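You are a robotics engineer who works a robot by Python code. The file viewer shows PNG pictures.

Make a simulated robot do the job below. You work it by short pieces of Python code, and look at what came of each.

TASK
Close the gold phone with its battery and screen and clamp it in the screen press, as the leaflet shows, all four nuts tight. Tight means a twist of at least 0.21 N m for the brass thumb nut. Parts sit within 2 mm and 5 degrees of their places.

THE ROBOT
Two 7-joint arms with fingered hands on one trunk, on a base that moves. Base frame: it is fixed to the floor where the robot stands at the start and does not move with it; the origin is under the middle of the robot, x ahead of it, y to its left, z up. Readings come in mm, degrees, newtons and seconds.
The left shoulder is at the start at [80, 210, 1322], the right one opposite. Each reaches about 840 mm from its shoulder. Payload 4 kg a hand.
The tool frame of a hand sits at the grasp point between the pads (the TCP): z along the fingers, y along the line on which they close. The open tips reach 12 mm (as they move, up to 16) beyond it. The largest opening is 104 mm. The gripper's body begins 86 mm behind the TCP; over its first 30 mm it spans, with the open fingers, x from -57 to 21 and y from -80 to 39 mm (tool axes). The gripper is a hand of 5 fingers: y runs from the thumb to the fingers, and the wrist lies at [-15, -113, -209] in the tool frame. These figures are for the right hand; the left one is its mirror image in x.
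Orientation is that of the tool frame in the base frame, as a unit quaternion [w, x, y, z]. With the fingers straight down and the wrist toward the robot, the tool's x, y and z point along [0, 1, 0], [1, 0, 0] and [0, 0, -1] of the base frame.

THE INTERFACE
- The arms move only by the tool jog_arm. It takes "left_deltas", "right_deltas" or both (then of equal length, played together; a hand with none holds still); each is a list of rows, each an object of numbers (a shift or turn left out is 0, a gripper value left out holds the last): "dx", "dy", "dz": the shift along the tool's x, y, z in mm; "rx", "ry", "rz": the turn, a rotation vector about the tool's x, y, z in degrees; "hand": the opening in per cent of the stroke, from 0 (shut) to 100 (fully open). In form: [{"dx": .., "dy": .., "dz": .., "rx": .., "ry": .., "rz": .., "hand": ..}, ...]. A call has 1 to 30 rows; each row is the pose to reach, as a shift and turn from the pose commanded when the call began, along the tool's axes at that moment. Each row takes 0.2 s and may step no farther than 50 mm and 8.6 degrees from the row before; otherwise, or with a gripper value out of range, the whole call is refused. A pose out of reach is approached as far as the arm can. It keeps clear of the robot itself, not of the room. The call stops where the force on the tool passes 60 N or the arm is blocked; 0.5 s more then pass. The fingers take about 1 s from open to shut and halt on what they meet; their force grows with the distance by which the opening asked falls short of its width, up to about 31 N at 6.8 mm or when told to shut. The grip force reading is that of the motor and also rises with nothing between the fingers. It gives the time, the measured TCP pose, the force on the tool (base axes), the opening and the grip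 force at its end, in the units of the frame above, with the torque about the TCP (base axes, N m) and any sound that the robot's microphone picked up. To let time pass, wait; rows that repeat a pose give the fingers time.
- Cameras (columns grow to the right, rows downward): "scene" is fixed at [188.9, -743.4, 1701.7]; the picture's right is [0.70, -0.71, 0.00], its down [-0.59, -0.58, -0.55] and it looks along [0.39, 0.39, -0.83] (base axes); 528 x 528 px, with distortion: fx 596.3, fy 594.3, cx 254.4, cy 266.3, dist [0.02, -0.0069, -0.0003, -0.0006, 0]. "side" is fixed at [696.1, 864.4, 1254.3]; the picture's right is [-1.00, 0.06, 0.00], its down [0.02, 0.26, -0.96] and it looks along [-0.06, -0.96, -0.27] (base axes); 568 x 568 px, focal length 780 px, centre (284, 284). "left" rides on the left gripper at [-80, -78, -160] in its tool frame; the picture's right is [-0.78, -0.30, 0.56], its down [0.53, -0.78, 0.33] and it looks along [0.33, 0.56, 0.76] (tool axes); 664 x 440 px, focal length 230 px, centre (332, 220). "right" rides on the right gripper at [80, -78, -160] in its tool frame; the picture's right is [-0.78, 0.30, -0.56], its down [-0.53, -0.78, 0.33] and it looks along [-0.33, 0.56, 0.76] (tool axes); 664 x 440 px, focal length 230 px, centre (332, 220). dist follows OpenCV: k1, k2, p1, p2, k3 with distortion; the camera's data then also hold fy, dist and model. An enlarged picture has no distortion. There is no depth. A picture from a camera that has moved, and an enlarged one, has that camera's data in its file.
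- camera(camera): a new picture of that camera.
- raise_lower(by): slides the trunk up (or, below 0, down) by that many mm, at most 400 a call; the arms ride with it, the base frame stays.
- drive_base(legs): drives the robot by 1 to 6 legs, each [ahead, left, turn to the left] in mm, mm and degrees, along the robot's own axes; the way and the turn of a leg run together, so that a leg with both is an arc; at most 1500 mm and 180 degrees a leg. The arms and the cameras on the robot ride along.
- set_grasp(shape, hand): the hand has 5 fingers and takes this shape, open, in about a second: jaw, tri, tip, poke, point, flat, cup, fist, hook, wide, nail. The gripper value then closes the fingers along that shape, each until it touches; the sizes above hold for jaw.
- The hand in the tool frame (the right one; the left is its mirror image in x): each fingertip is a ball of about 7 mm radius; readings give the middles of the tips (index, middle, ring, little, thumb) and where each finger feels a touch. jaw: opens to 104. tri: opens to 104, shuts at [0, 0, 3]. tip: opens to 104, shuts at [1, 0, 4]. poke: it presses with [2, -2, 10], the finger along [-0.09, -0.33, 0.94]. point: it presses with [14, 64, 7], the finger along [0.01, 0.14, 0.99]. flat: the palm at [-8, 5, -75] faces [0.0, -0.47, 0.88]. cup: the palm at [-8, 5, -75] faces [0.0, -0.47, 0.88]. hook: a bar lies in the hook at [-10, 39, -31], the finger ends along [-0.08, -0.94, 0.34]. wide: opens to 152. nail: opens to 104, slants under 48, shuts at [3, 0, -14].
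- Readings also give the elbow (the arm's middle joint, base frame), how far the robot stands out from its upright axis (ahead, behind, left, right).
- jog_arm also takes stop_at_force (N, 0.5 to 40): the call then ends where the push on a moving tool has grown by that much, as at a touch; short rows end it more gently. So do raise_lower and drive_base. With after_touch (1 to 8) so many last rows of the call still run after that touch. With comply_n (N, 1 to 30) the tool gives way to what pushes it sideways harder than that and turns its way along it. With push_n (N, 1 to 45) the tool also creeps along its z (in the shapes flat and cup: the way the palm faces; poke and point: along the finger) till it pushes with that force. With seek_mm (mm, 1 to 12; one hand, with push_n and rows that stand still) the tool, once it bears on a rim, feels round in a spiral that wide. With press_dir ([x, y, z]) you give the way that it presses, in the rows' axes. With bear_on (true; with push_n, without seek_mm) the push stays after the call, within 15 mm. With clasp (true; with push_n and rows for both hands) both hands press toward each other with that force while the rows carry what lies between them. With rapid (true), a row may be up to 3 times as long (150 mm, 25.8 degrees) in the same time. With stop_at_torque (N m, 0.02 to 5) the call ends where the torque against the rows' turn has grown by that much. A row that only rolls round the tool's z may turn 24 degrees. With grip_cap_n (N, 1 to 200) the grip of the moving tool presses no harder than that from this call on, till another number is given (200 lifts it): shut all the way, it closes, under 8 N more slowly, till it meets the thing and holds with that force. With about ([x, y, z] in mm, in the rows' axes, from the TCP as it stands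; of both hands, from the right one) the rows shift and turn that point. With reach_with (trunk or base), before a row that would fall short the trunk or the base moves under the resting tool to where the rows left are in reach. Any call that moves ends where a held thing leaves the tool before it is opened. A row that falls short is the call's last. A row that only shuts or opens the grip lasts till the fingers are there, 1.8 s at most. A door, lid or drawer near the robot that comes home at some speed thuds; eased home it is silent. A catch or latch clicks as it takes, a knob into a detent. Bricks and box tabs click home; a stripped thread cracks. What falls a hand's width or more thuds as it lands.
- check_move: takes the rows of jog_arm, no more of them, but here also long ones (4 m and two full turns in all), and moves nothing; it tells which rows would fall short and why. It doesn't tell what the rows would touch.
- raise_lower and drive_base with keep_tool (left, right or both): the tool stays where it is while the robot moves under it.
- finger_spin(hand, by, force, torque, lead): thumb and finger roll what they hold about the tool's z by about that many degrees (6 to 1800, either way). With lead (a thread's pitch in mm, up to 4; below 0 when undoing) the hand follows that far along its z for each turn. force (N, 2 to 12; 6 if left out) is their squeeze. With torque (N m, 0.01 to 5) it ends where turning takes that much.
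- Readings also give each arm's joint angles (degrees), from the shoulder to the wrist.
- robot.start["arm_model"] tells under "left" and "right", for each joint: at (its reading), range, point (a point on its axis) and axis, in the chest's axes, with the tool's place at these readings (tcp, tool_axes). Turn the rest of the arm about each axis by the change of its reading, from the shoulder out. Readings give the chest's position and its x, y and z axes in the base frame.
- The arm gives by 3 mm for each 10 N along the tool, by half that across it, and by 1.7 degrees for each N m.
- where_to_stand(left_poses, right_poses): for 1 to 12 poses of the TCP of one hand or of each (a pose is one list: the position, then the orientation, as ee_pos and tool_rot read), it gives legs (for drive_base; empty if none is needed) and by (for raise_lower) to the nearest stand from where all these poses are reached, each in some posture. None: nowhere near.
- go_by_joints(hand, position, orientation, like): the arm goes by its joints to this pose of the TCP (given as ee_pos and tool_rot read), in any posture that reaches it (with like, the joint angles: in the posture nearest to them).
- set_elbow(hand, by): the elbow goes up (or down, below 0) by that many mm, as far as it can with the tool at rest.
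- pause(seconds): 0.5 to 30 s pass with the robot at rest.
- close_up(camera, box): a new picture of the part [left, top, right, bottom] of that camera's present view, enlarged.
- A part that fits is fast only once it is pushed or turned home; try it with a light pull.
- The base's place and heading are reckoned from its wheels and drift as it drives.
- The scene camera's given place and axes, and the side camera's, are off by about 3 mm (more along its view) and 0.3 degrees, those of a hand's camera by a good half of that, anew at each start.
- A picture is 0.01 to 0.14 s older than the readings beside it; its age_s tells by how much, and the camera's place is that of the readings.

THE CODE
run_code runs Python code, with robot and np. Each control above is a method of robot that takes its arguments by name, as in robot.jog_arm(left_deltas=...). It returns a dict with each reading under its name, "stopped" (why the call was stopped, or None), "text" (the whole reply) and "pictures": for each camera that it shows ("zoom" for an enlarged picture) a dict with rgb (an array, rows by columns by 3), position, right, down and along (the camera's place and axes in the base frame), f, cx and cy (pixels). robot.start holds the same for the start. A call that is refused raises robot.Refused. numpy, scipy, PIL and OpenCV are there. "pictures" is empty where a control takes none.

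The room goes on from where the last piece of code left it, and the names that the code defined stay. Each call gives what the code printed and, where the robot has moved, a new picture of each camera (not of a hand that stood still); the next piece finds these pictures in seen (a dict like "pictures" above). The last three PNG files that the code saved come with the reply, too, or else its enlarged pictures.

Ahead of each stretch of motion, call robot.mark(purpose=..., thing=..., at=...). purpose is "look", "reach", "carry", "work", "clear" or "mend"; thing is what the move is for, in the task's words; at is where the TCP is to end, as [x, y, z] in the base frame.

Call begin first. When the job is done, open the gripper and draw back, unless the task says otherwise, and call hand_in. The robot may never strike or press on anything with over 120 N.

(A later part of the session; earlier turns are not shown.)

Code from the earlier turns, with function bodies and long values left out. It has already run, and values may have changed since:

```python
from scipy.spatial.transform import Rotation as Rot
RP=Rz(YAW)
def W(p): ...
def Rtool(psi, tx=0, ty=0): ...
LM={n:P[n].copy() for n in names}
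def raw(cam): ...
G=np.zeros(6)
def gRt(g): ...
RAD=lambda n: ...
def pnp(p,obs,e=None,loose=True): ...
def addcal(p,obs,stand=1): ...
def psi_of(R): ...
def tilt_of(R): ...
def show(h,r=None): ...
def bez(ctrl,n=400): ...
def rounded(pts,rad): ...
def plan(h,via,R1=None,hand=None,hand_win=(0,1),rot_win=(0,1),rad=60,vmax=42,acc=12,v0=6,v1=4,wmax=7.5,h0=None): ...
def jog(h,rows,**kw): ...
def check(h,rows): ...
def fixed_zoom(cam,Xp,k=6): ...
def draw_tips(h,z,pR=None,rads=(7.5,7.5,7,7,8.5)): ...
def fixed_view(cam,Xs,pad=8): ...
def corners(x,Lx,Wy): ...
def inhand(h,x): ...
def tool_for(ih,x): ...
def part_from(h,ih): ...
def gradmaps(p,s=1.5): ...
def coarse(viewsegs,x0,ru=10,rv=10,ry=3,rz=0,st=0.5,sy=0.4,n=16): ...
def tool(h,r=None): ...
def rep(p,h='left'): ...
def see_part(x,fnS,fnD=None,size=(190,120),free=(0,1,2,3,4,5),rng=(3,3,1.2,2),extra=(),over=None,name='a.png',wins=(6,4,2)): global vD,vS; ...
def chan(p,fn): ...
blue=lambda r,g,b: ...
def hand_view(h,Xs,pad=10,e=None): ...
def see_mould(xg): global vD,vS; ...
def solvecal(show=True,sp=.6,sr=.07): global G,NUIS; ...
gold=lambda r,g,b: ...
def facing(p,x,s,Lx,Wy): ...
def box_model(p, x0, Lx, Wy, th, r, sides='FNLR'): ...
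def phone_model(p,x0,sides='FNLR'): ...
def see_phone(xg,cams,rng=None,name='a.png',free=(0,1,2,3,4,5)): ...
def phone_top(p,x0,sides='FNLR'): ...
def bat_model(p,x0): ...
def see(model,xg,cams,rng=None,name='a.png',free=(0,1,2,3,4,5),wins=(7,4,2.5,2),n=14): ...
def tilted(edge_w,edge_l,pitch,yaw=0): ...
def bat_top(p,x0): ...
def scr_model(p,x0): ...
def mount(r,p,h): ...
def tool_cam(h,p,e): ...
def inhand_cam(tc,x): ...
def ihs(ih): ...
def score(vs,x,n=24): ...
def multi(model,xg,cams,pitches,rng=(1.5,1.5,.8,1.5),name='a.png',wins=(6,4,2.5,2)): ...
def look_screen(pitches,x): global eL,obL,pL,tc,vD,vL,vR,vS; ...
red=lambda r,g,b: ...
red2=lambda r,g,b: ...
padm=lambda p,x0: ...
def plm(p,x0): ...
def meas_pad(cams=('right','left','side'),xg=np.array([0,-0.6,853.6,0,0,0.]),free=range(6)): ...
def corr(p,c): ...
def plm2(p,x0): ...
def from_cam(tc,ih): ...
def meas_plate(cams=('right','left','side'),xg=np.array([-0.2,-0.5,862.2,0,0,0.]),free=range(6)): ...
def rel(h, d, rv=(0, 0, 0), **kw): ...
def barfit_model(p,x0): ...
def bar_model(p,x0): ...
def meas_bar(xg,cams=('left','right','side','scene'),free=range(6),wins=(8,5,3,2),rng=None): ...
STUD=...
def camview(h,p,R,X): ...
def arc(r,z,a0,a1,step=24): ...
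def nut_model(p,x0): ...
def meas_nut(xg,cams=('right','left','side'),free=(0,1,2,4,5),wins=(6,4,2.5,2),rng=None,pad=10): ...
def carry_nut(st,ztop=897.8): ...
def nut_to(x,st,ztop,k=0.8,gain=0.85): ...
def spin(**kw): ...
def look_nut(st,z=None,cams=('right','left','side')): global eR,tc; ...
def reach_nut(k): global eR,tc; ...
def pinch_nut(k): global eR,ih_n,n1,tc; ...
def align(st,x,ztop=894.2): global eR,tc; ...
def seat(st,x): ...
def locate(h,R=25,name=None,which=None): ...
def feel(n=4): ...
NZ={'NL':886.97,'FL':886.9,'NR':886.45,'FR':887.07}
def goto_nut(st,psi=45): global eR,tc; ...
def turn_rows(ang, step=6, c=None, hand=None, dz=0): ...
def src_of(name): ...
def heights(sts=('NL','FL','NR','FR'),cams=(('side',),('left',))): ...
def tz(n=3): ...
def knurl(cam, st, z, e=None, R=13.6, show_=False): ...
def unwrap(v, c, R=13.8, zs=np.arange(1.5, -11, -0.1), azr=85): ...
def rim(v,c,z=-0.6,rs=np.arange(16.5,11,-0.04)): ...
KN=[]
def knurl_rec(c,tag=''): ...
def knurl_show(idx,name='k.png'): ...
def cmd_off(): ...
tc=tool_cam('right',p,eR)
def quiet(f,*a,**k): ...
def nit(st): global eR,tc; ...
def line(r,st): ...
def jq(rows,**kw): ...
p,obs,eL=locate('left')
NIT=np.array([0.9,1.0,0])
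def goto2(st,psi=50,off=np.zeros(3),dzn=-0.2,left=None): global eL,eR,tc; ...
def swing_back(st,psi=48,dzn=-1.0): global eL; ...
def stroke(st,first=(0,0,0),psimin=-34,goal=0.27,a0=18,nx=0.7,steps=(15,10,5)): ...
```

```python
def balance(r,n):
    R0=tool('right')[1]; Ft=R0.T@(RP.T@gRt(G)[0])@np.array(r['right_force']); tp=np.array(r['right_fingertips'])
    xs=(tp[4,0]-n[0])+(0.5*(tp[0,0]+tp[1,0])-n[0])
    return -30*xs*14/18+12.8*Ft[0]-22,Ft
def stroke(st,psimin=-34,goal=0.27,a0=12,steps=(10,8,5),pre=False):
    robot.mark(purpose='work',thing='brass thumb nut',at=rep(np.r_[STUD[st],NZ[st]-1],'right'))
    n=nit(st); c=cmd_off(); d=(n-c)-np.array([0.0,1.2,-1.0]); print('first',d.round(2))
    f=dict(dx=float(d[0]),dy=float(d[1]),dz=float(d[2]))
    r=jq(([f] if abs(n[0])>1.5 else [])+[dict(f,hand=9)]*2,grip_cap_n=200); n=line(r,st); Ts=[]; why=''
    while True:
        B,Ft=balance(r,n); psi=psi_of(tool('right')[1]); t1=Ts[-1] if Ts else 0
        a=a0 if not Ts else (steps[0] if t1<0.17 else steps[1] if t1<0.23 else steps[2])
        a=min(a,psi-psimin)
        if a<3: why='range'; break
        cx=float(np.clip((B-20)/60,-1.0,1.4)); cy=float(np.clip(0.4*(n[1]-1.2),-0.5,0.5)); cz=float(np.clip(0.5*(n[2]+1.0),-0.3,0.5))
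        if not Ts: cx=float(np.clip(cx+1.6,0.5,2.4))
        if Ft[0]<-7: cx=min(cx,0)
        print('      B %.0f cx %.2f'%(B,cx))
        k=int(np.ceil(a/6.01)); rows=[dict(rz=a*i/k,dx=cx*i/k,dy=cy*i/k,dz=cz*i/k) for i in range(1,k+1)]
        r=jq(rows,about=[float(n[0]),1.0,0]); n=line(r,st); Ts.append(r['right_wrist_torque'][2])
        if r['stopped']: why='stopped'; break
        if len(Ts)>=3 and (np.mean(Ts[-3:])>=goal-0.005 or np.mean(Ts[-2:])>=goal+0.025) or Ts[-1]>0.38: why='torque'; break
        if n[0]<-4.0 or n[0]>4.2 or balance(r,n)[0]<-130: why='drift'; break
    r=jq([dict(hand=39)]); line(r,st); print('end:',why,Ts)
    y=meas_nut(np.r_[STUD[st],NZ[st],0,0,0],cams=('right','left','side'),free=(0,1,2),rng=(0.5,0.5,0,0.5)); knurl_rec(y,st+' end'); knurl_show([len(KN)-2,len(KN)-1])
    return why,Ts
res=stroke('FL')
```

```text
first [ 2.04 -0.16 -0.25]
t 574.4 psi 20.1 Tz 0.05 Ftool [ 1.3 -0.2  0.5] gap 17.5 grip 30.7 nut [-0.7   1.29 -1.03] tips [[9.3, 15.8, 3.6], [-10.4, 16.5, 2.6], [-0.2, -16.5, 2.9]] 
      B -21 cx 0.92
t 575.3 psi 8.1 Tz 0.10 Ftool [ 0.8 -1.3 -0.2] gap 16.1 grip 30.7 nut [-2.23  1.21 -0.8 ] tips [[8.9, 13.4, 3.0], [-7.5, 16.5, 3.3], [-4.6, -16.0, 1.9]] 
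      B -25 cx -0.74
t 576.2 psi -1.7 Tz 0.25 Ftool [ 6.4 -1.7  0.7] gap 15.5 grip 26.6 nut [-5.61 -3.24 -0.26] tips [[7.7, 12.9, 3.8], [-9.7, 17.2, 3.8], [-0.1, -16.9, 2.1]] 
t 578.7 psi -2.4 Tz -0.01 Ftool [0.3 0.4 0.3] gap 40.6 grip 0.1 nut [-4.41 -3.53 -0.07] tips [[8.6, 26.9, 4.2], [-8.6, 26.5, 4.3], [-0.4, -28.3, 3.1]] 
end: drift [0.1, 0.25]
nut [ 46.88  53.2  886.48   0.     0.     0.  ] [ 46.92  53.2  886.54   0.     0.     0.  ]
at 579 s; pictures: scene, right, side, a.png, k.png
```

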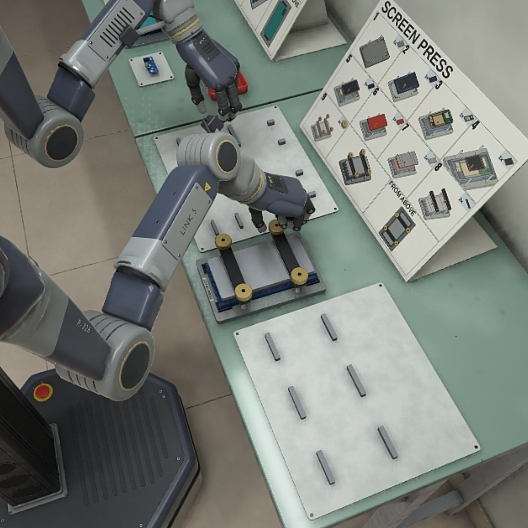

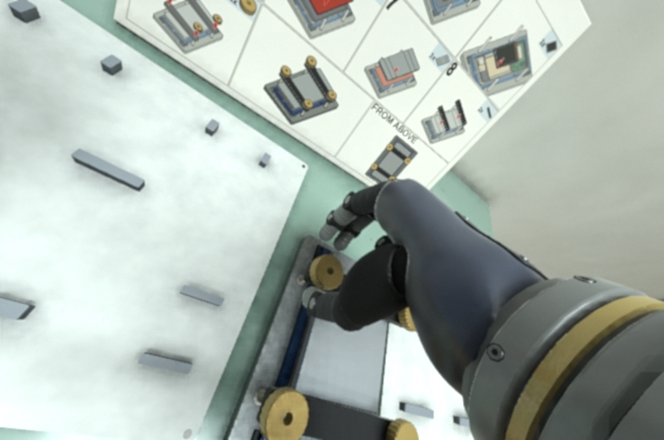

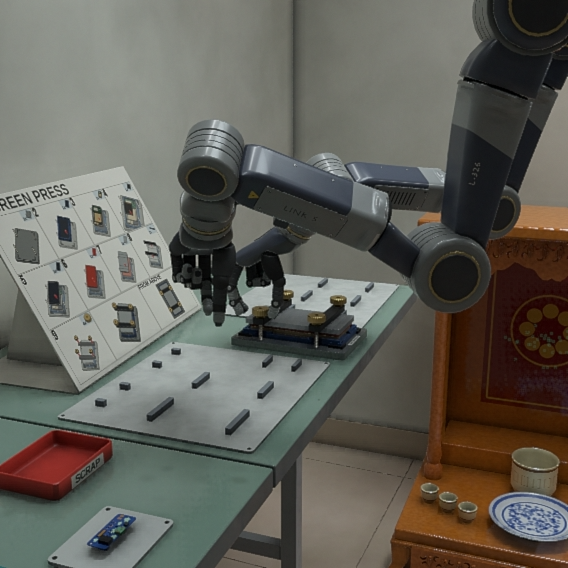

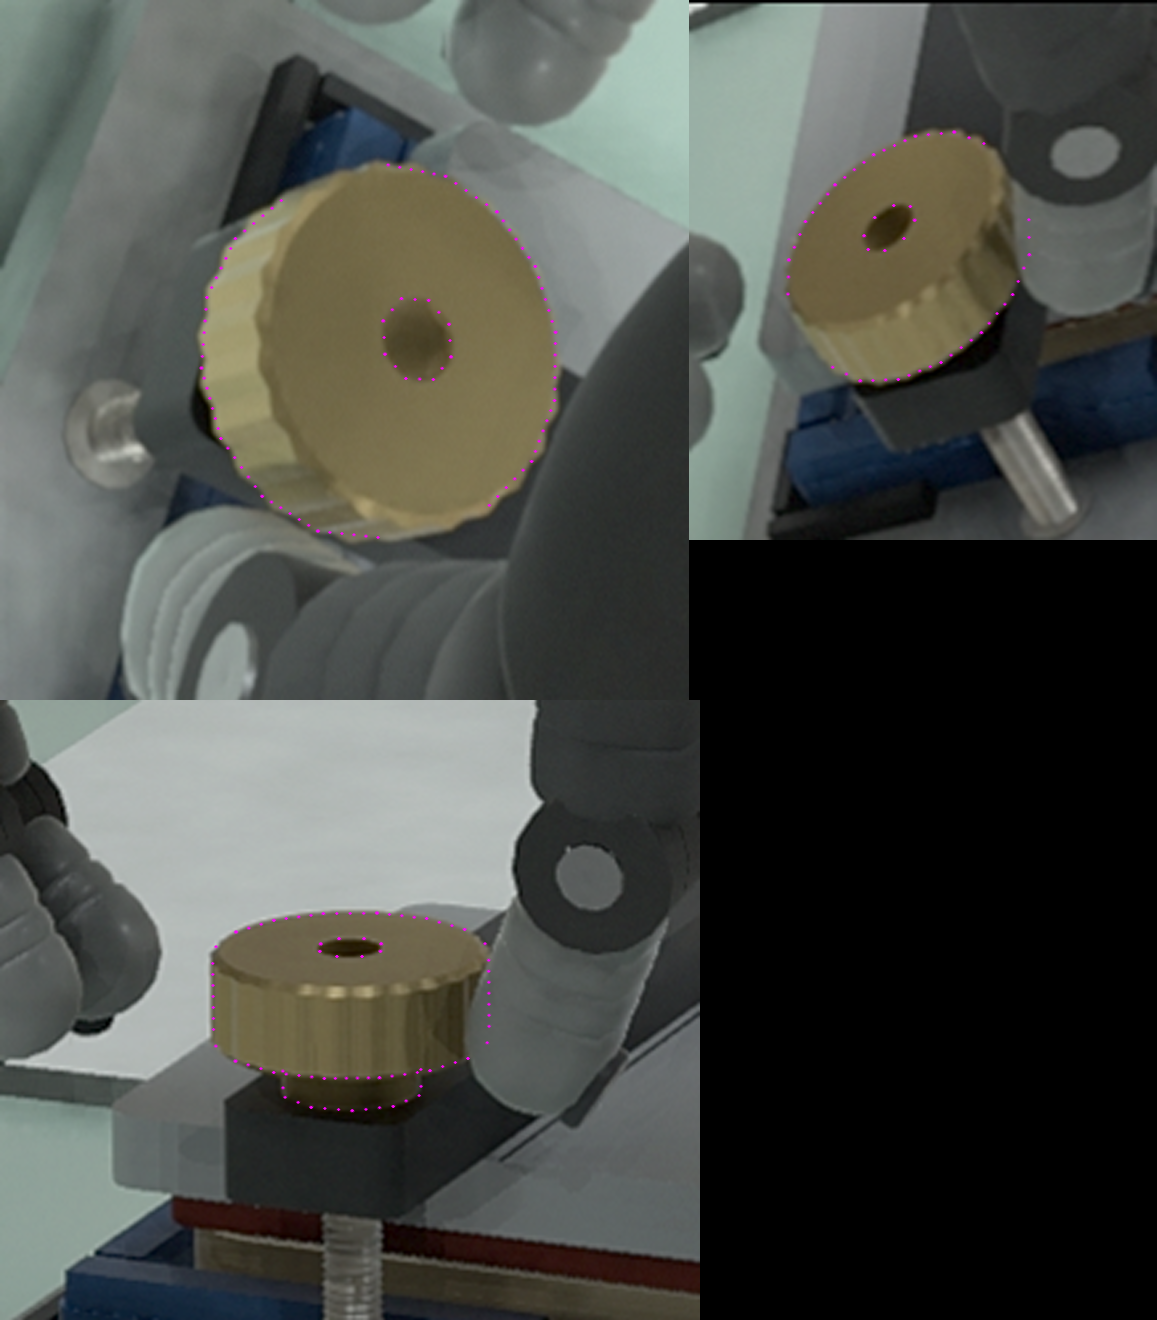

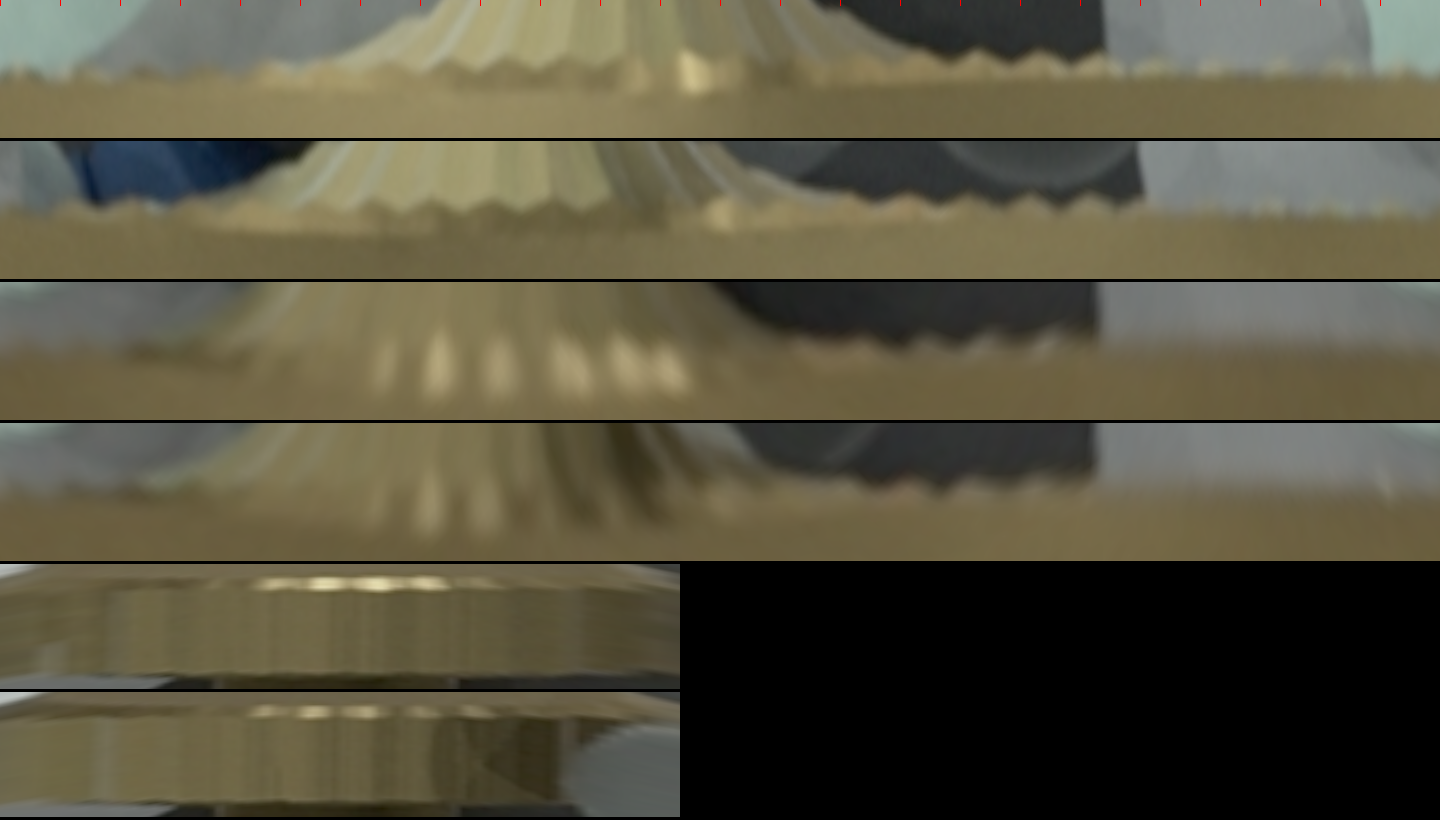

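```python
NIT=np.array([2.0,1.2,0])
n,c=swing_back('FL',psi=42)
def stroke(st,psimin=-34,goal=0.26,a0=12,steps=(8,6,3.5),nx0=2.0,Bt=100):
    robot.mark(purpose='work',thing='brass thumb nut',at=rep(np.r_[STUD[st],NZ[st]-1],'right'))
    n=nit(st); c=cmd_off(); d=(n-0.5*c)-np.array([nx0,1.2,-1.0]); print('first',d.round(2))
    f=dict(dx=float(d[0]),dy=float(d[1]),dz=float(d[2]))
    r=jq(([f] if abs(d[0])>1.5 else [])+[dict(f,hand=9)]*2,grip_cap_n=200); n=line(r,st); Ts=[]; why=''
    while True:
        B,Ft=balance(r,n); psi=psi_of(tool('right')[1]); t1=Ts[-1] if Ts else 0
        a=a0 if not Ts else (steps[0] if t1<0.15 else steps[1] if t1<0.21 else steps[2])
        a=min(a,psi-psimin)
        if a<3: why='range'; break
        cx=float(np.clip((B-Bt)/70,-0.6,1.3)); cy=float(np.clip(0.4*(n[1]-1.2),-0.5,0.5)); cz=float(np.clip(0.5*(n[2]+1.0),-0.3,0.5))
        if not Ts: cx=float(np.clip(0.6*(n[0]-0.3),0,1.5))
        elif Ft[0]>-1.5 and B>50: cx=max(cx,0.4)
        if Ft[0]<-8: cx=min(cx,0)
        print('      B %.0f cx %.2f'%(B,cx))
        k=int(np.ceil(a/6.01)); rows=[dict(rz=a*i/k,dx=cx*i/k,dy=cy*i/k,dz=cz*i/k) for i in range(1,k+1)]
        r=jq(rows,about=[float(n[0]),1.0,0]); n=line(r,st); Ts.append(r['right_wrist_torque'][2])
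        if r['stopped']: why='stopped'; break
        if len(Ts)>=4 and (np.mean(Ts[-4:])>=goal-0.005 or np.mean(Ts[-3:])>=goal+0.01) or np.mean(Ts[-2:])>0.32: why='torque'; break
        if n[0]<-3.5 or n[0]>4.8 or balance(r,n)[0]<-100: why='drift'; break
    r=jq([dict(hand=39)]); line(r,st); print('end:',why,Ts)
    y=meas_nut(np.r_[STUD[st],NZ[st],0,0,0],cams=('right','left','side'),free=(0,1,2),rng=(0.5,0.5,0,0.5)); knurl_rec(y,st+' end'); knurl_show([len(KN)-2,len(KN)-1])
    return why,Ts
res=stroke('FL')
```

```text
cmd [-4.75 -4.84  0.91] off [ 1.37  1.35 -0.95]
t 580.3 psi 42.3 Tz 0.01 Ftool [0.1 0.1 0.4] gap 40.6 grip 0.0 nut [ 1.74 -0.02 -2.09] tips [[9.4, 27.0, 4.1], [-8.6, 26.5, 4.3], [-0.4, -28.3, 3.1]] 
cmd [-0.38  0.42  0.57]
first [-0.07 -1.43 -1.37]
t 581.1 psi 42.3 Tz 0.01 Ftool [-0.5 -1.9 -0.4] gap 21.5 grip 30.6 nut [ 2.11  2.11 -1.42] tips [[8.5, 17.8, 3.7], [-9.2, 16.4, 3.5], [-0.6, -18.1, 2.9]] 
      B 92 cx 1.09
t 582.1 psi 30.4 Tz 0.10 Ftool [-2.  -1.9 -0.3] gap 17.2 grip 31.0 nut [ 1.24  1.88 -1.41] tips [[8.4, 16.7, 4.0], [-11.0, 15.3, 3.2], [-3.7, -16.2, 1.9]] 
      B 127 cx 0.39
t 582.8 psi 22.5 Tz 0.16 Ftool [-1.3 -3.1  1. ] gap 16.6 grip 30.8 nut [ 0.22  1.77 -1.2 ] tips [[7.8, 17.3, 3.1], [-11.0, 15.3, 3.2], [-2.6, -17.7, 2.3]] 
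      B 69 cx 0.40
t 583.5 psi 16.1 Tz 0.11 Ftool [-4.3 -0.8  0.4] gap 16.4 grip 31.6 nut [ 1.34  1.1  -0.82] tips [[7.4, 16.2, 2.5], [-8.7, 16.4, 3.3], [-4.1, -16.9, 2.1]] 
      B 96 cx -0.05
t 584.4 psi 8.3 Tz 0.20 Ftool [-3.9 -0.4 -0.2] gap 15.8 grip 30.7 nut [ 1.45  0.94 -0.98] tips [[9.5, 16.1, 3.0], [-7.0, 16.6, 3.7], [-4.3, -17.5, 1.5]] 
      B 67 cx -0.48
t 585.1 psi 2.7 Tz 0.36 Ftool [-1.9 -0.5  0.6] gap 15.8 grip 30.1 nut [ 0.91  1.72 -0.79] tips [[11.0, 15.5, 3.1], [-9.7, 15.5, 4.5], [-5.2, -15.9, 2.1]] 
      B 102 cx 0.02
t 585.8 psi -0.8 Tz 0.34 Ftool [-6.6 -0.7 -0.4] gap 15.5 grip 28.5 nut [ 3.65  1.15 -0.93] tips [[8.7, 17.7, 3.6], [-10.5, 13.7, 2.4], [-3.3, -16.1, 1.5]] 
t 588.3 psi -0.6 Tz 0.00 Ftool [-0.6 -0.5 -0.1] gap 41.1 grip 0.0 nut [ 3.21  0.82 -1.13] tips [[8.3, 27.1, 4.2], [-8.4, 26.4, 4.8], [0.1, -29.1, 3.1]] 
end: torque [0.1, 0.16, 0.11, 0.2, 0.36, 0.34]
nut [ 46.88  53.2  886.48   0.     0.     0.  ] [ 46.87  53.22 886.53   0.     0.     0.  ]
at 588 s; pictures: scene, right, side, a.png, k.png
```

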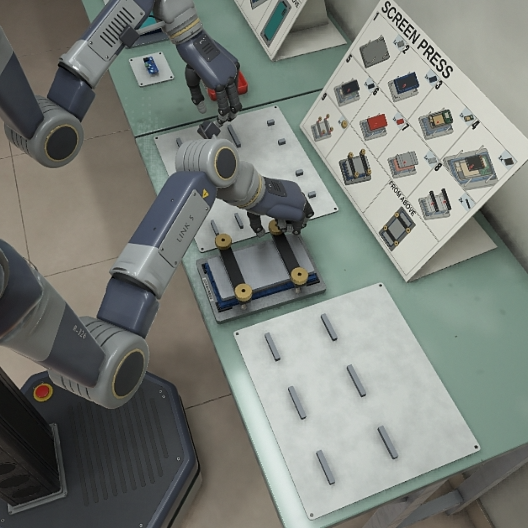

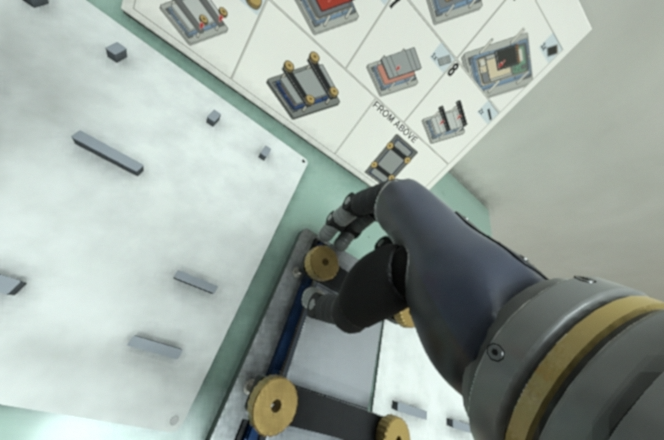

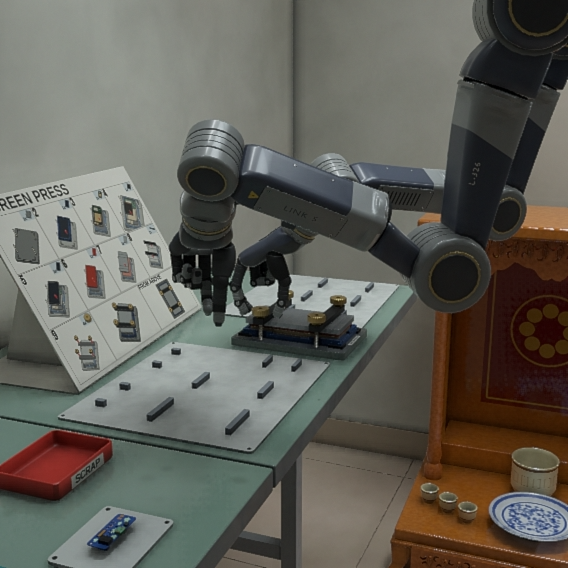

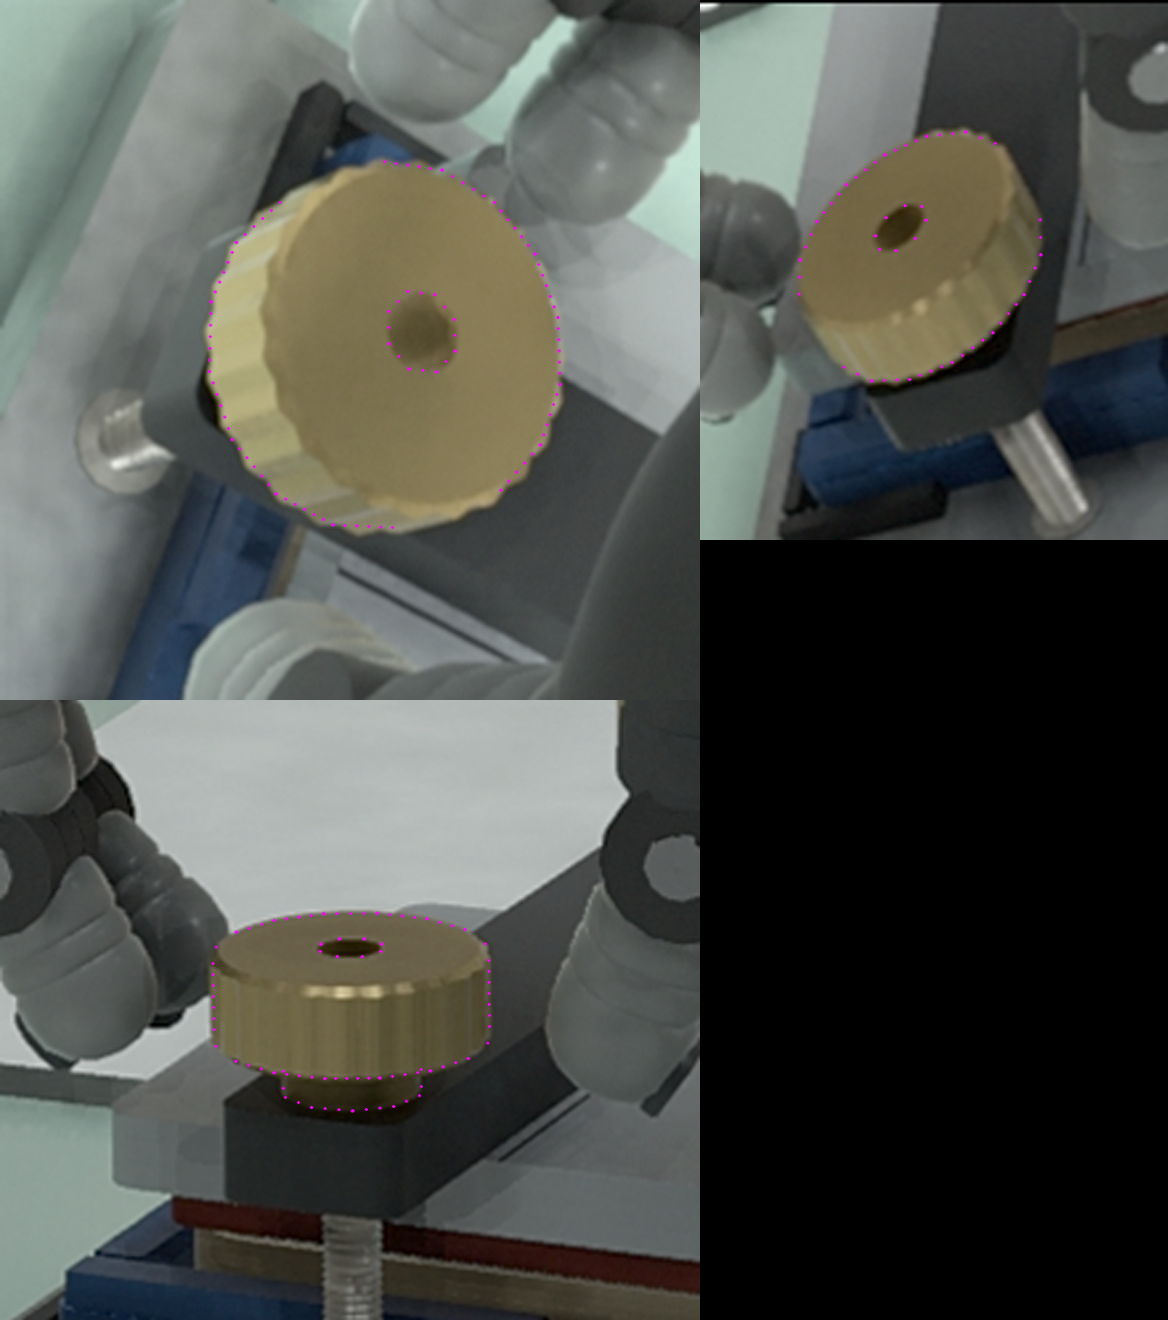

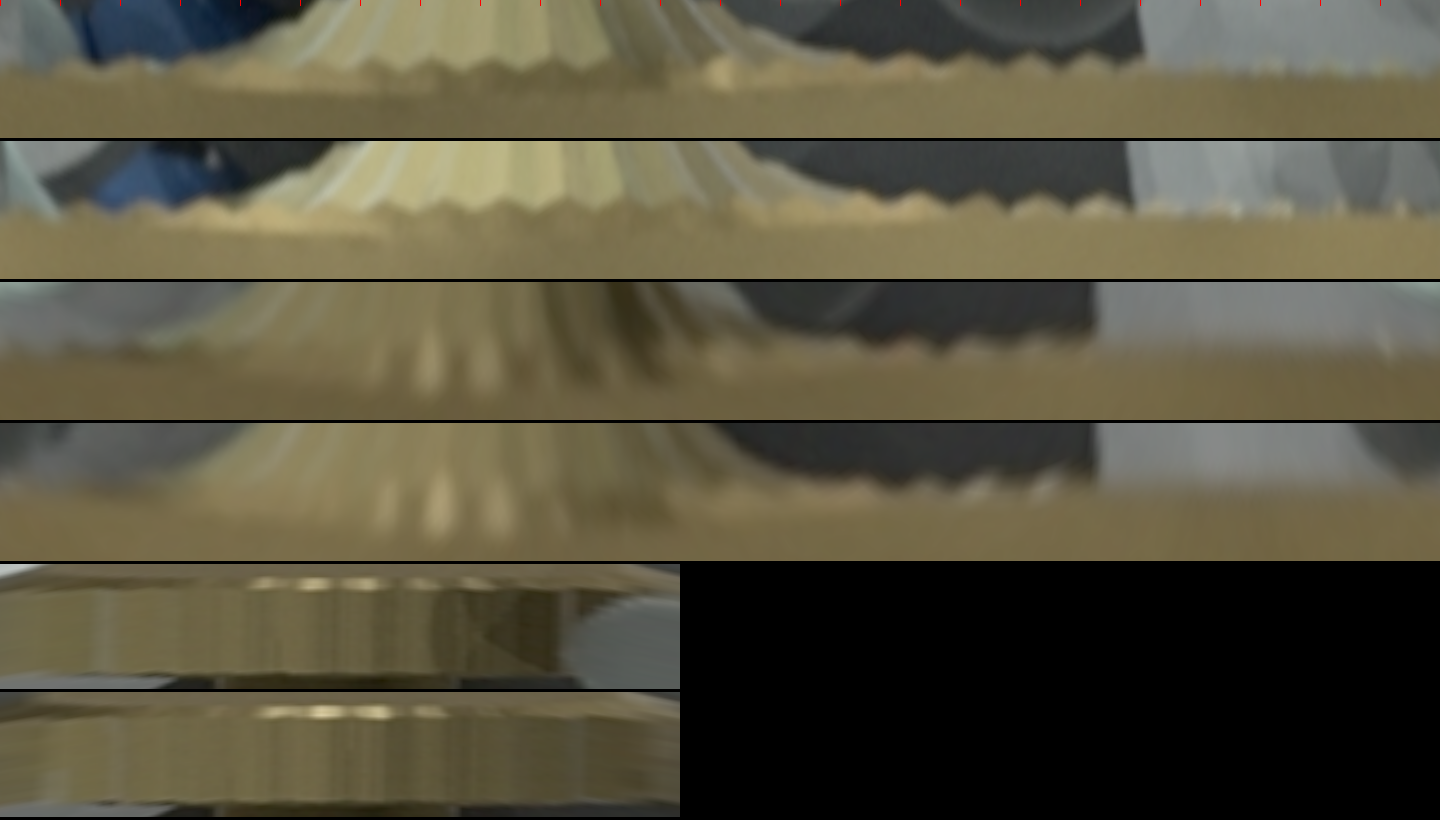

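```python
y=goto2('NR',psi=52,dzn=-0.3)
print(robot.check_move(right_deltas=[dict(rz=8*i) for i in range(1,12)])['text'].split('\n')[0])
```

```text
11 rows
every row is in reach
t 590.9 psi 51.1 Tz 0.02 Ftool [ 0.3 -0.7 -1.1] gap 40.8 grip 0.0 nut [-0.3   1.21 -1.32] tips [[8.3, 27.1, 4.2], [-8.4, 26.4, 4.8], [-0.4, -27.7, 3.6]] 
cmd [ 0.06 -0.03 -1.23] reading-cam [ 0.31  0.06 -0.91]
nut [-48.3  -53.5  886.45   0.     0.     0.  ] [-48.36 -53.5  886.42   0.     0.     0.  ]
every row is in reach
at 591 s; pictures: scene, right, side, a.png
```

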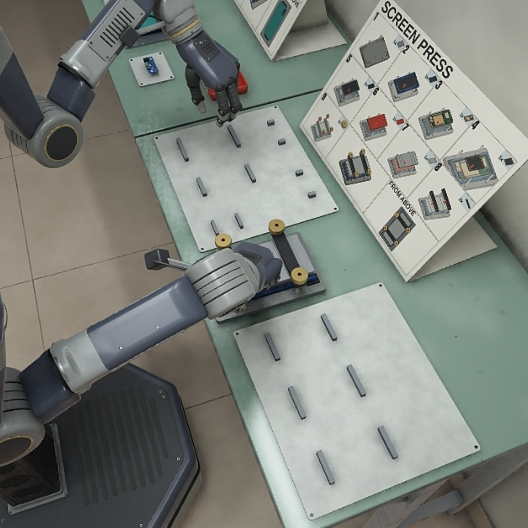

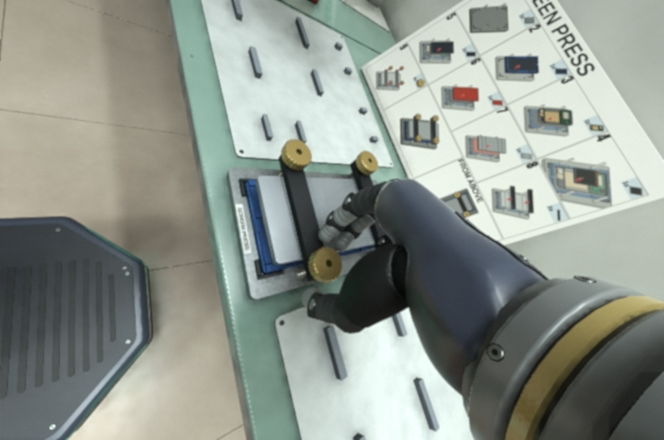

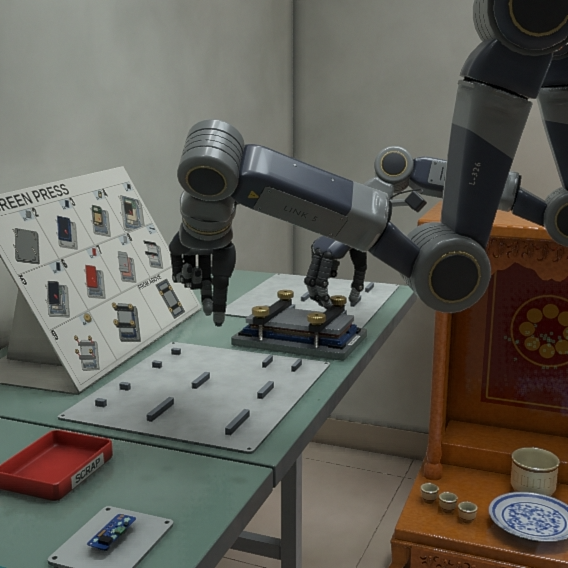

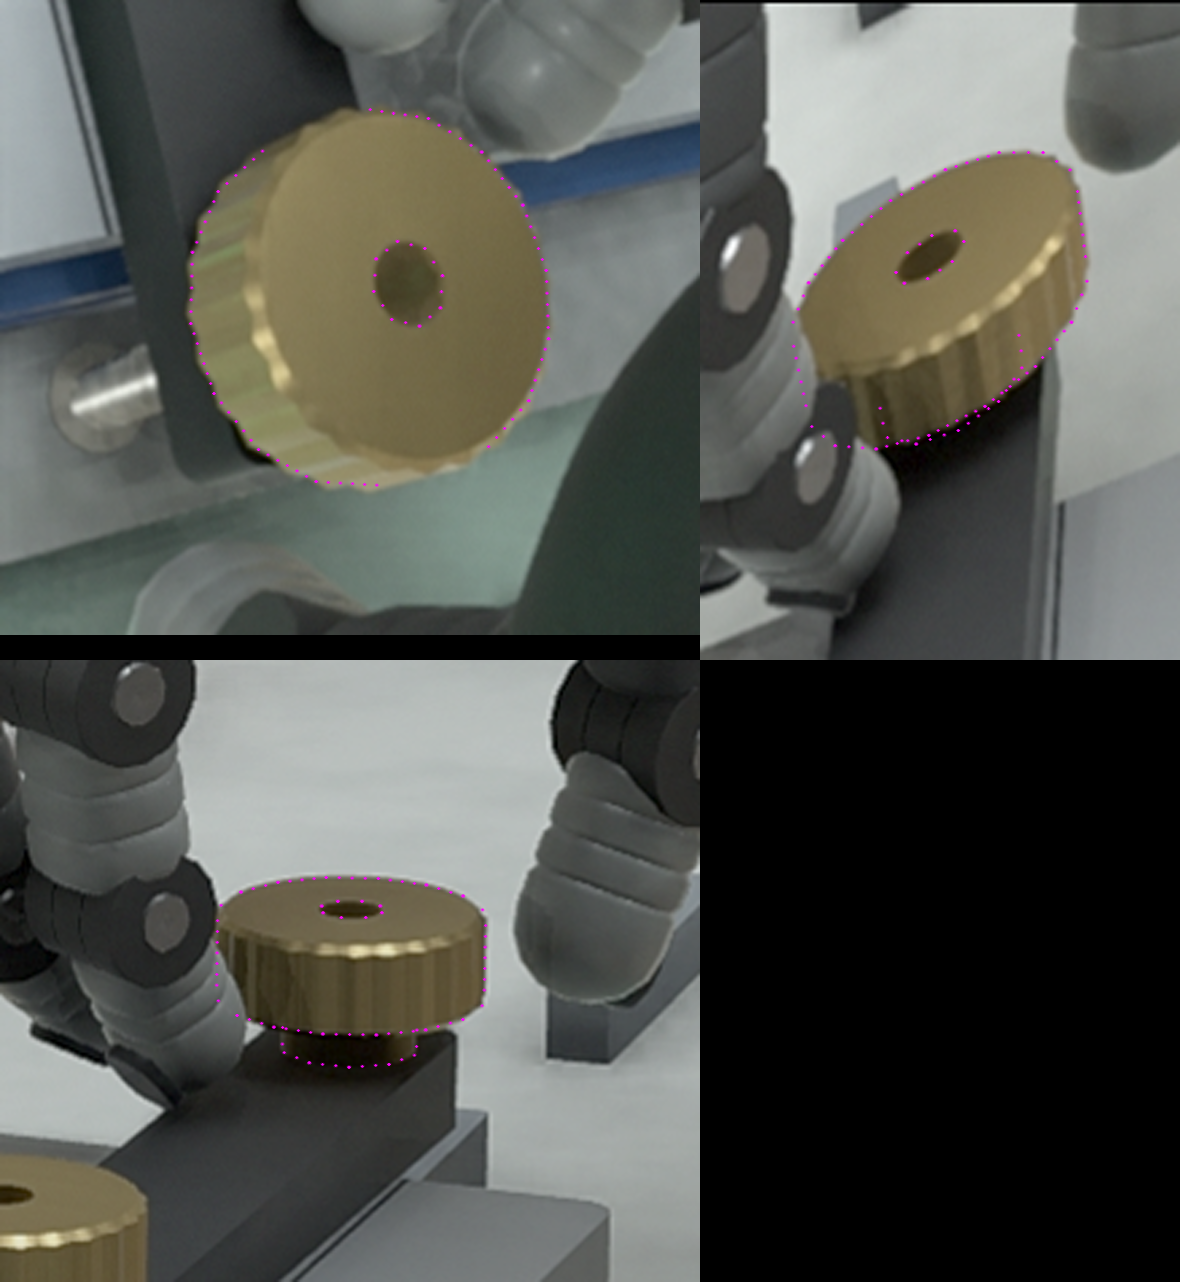

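```python
res=stroke('NR',goal=0.27,a0=14,steps=(12,9,5),psimin=-36)
```

```text
first [-2.33  0.03  0.3 ]
t 592.6 psi 51.0 Tz -0.01 Ftool [-2.7  2.9  0.4] gap 15.5 grip 29.7 nut [ 3.36  0.53 -1.53] tips [[10.5, 16.1, 4.0], [-3.8, 16.6, 3.4], [0.0, -17.9, 3.0]] 
      B 22 cx 1.50
t 593.8 psi 37.5 Tz 0.11 Ftool [-4.   2.1  0.9] gap 14.6 grip 24.4 nut [ 2.95  1.97 -1.01] tips [[10.6, 17.3, 4.3], [-9.5, 13.3, 2.0], [-1.4, -16.0, 2.2]] 
      B 84 cx -0.23
t 594.6 psi 25.4 Tz 0.09 Ftool [-4.1  1.2  0.3] gap 14.6 grip 24.2 nut [ 3.55  1.48 -1.2 ] tips [[12.8, 17.7, 4.4], [-8.1, 13.4, 4.3], [-0.7, -18.1, 1.9]] 
      B 53 cx -0.60
t 595.5 psi 13.5 Tz 0.14 Ftool [-3.8  3.6 -0.2] gap 15.4 grip 26.3 nut [ 3.8   1.44 -1.24] tips [[7.1, 18.7, 4.6], [-9.3, 14.0, 3.9], [-0.7, -18.1, 1.9]] 
      B 149 cx 0.70
t 596.6 psi 1.5 Tz 0.17 Ftool [-2.6  5.6 -0.1] gap 14.5 grip 22.3 nut [ 4.81  1.32 -1.36] tips [[9.3, 18.1, 4.4], [-9.5, 12.1, 4.0], [-2.1, -16.5, 2.0]] 
t 598.9 psi 1.6 Tz -0.02 Ftool [ 0.1  0.  -0.1] gap 41.4 grip 0.1 nut [ 3.8   0.75 -1.  ] tips [[8.7, 26.9, 3.9], [-7.7, 27.6, 4.6], [0.1, -29.0, 3.0]] 
end: drift [0.11, 0.09, 0.14, 0.17]
nut [-48.3  -53.5  886.45   0.     0.     0.  ] [-48.36 -53.24 886.42   0.     0.     0.  ]
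at 599 s; pictures: scene, right, side, a.png, k.png
```

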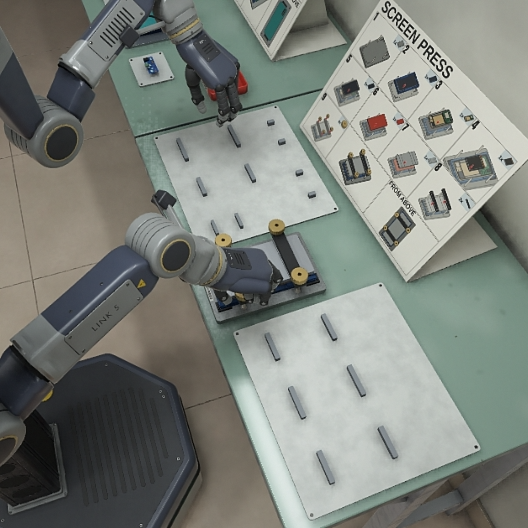

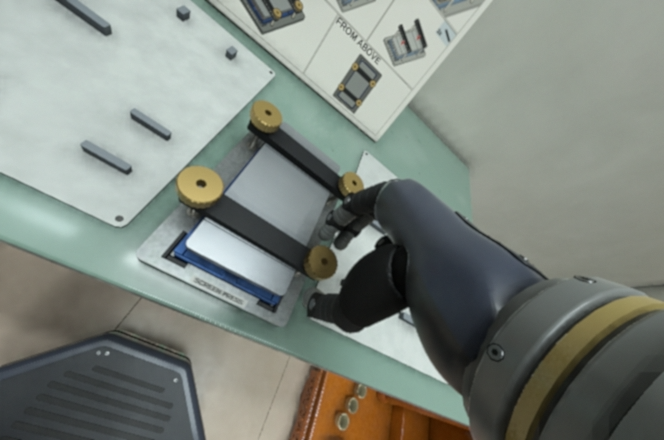

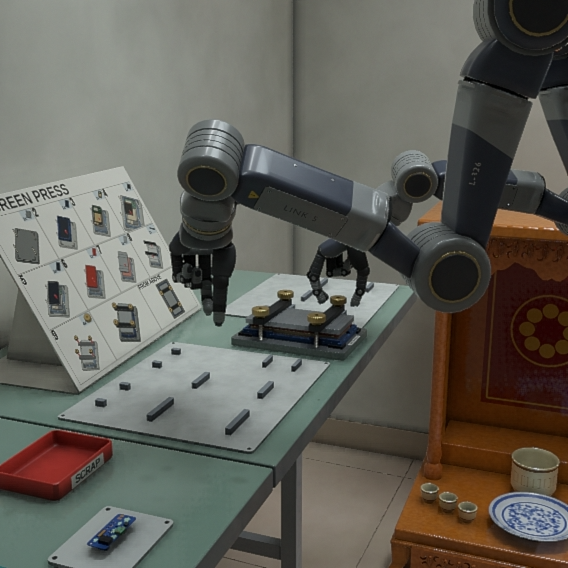

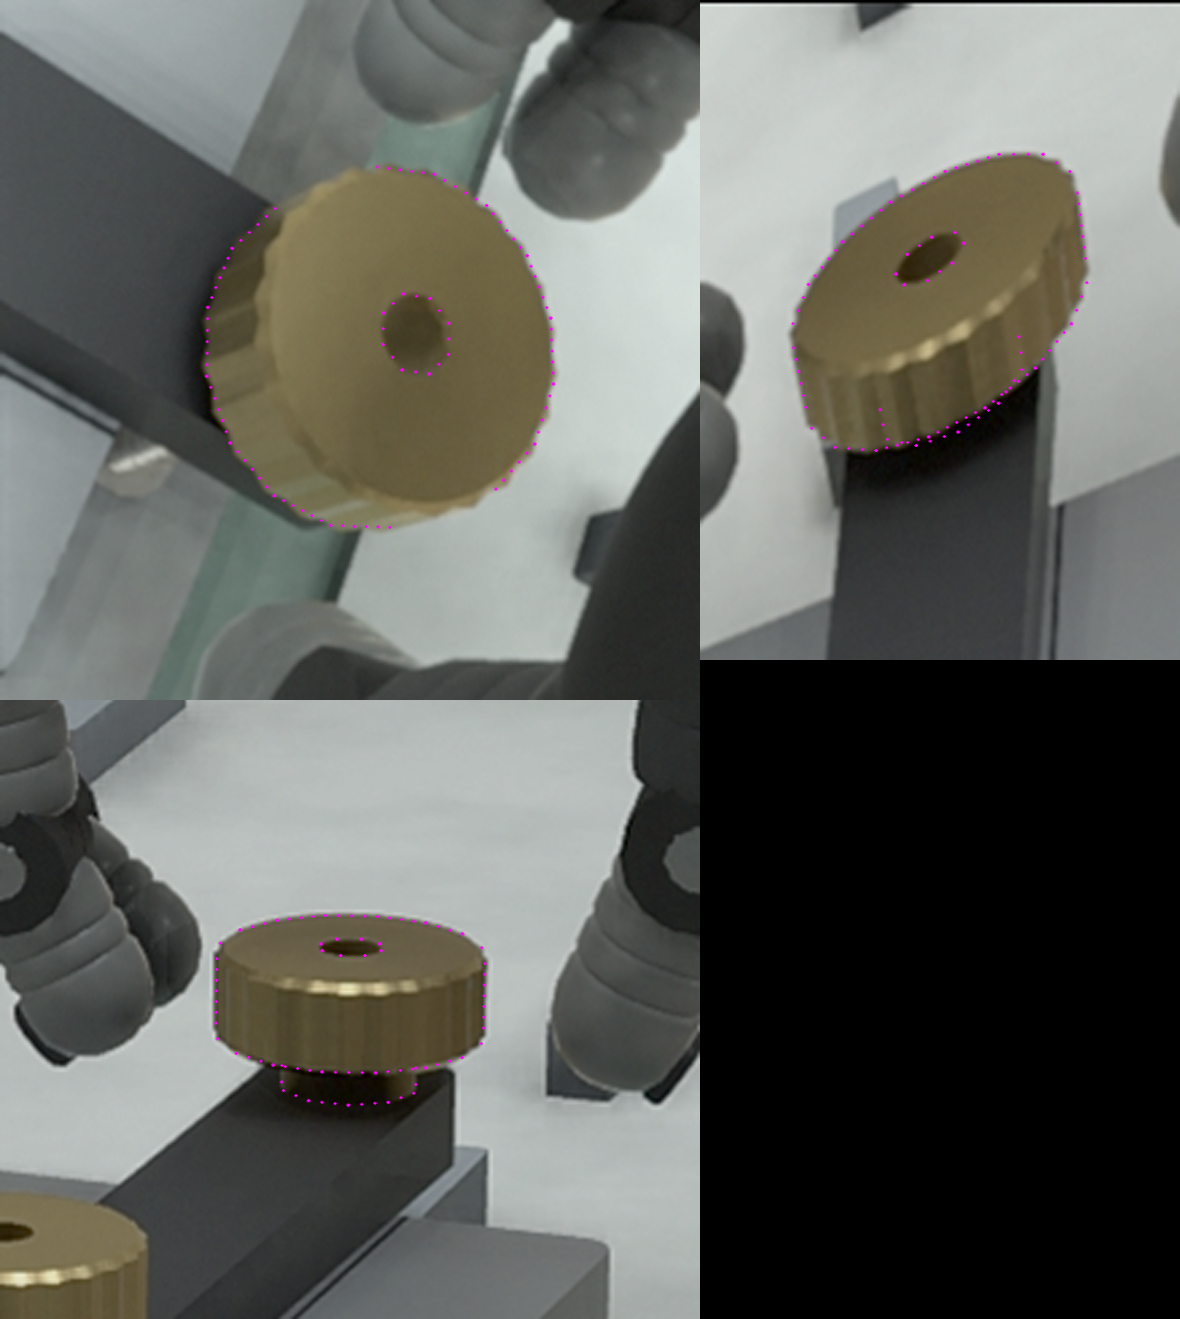

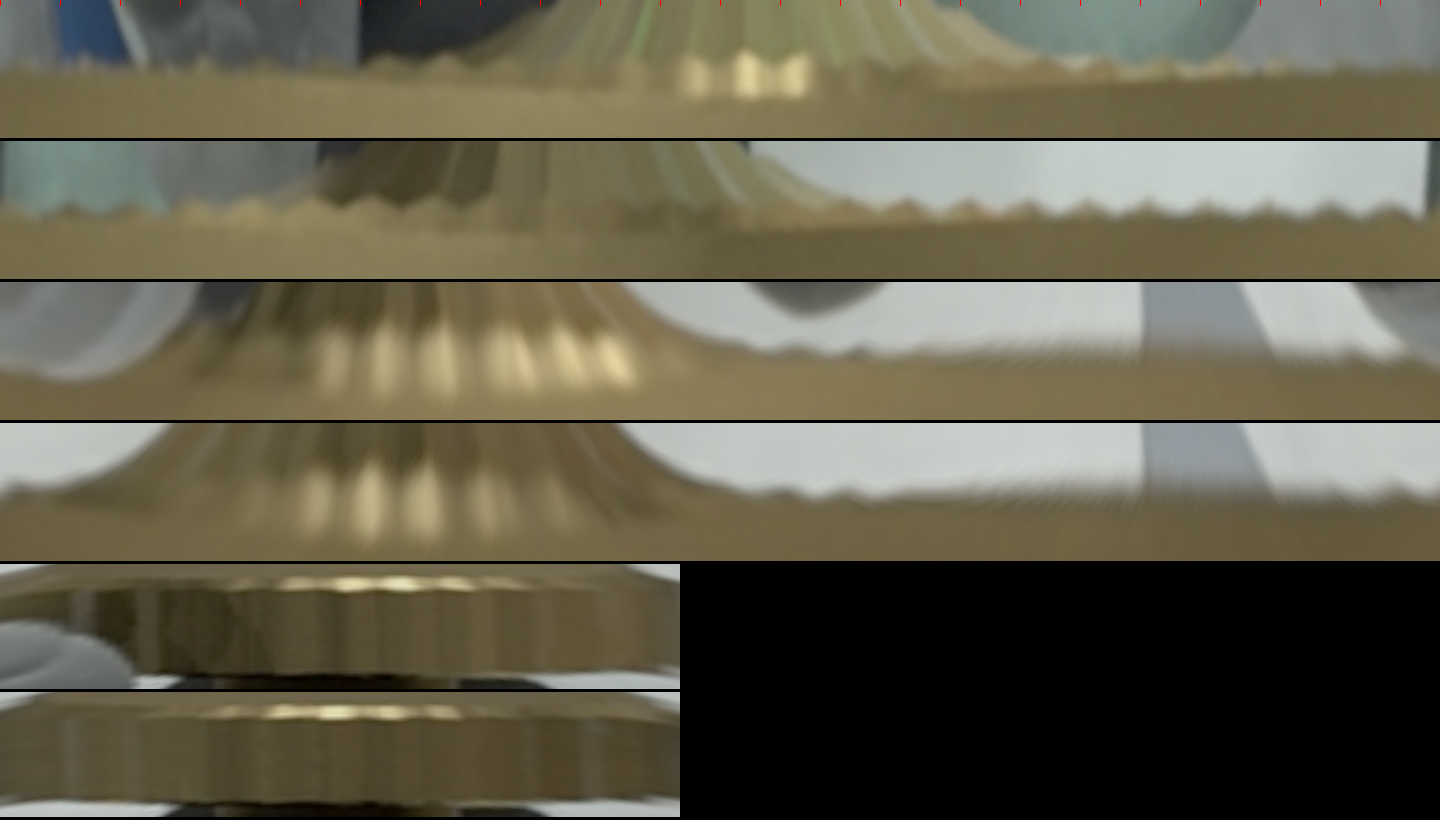

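```python
STUD['NR']=np.array([-48.36,-53.45]); NZ['NR']=886.35; LM['N8']=W(np.r_[STUD['NR'],NZ['NR']])
NIT=np.array([1.5,1.4,0])
n,c=swing_back('NR',psi=45,dzn=-0.3)
```

```text
cmd [-2.68  1.56 -0.84] off [0.79 0.53 0.69]
t 600.6 psi 44.6 Tz 0.02 Ftool [-0.   0.4 -0.1] gap 41.4 grip 0.0 nut [1.59 1.28 0.48] tips [[8.7, 26.9, 3.9], [-7.7, 27.6, 4.6], [-0.5, -28.3, 3.2]] 
cmd [1.42 1.33 0.65]
at 601 s; pictures: scene, right, side, 3137_zoom.png, 3138_zoom.png, 3139_zoom.png
```

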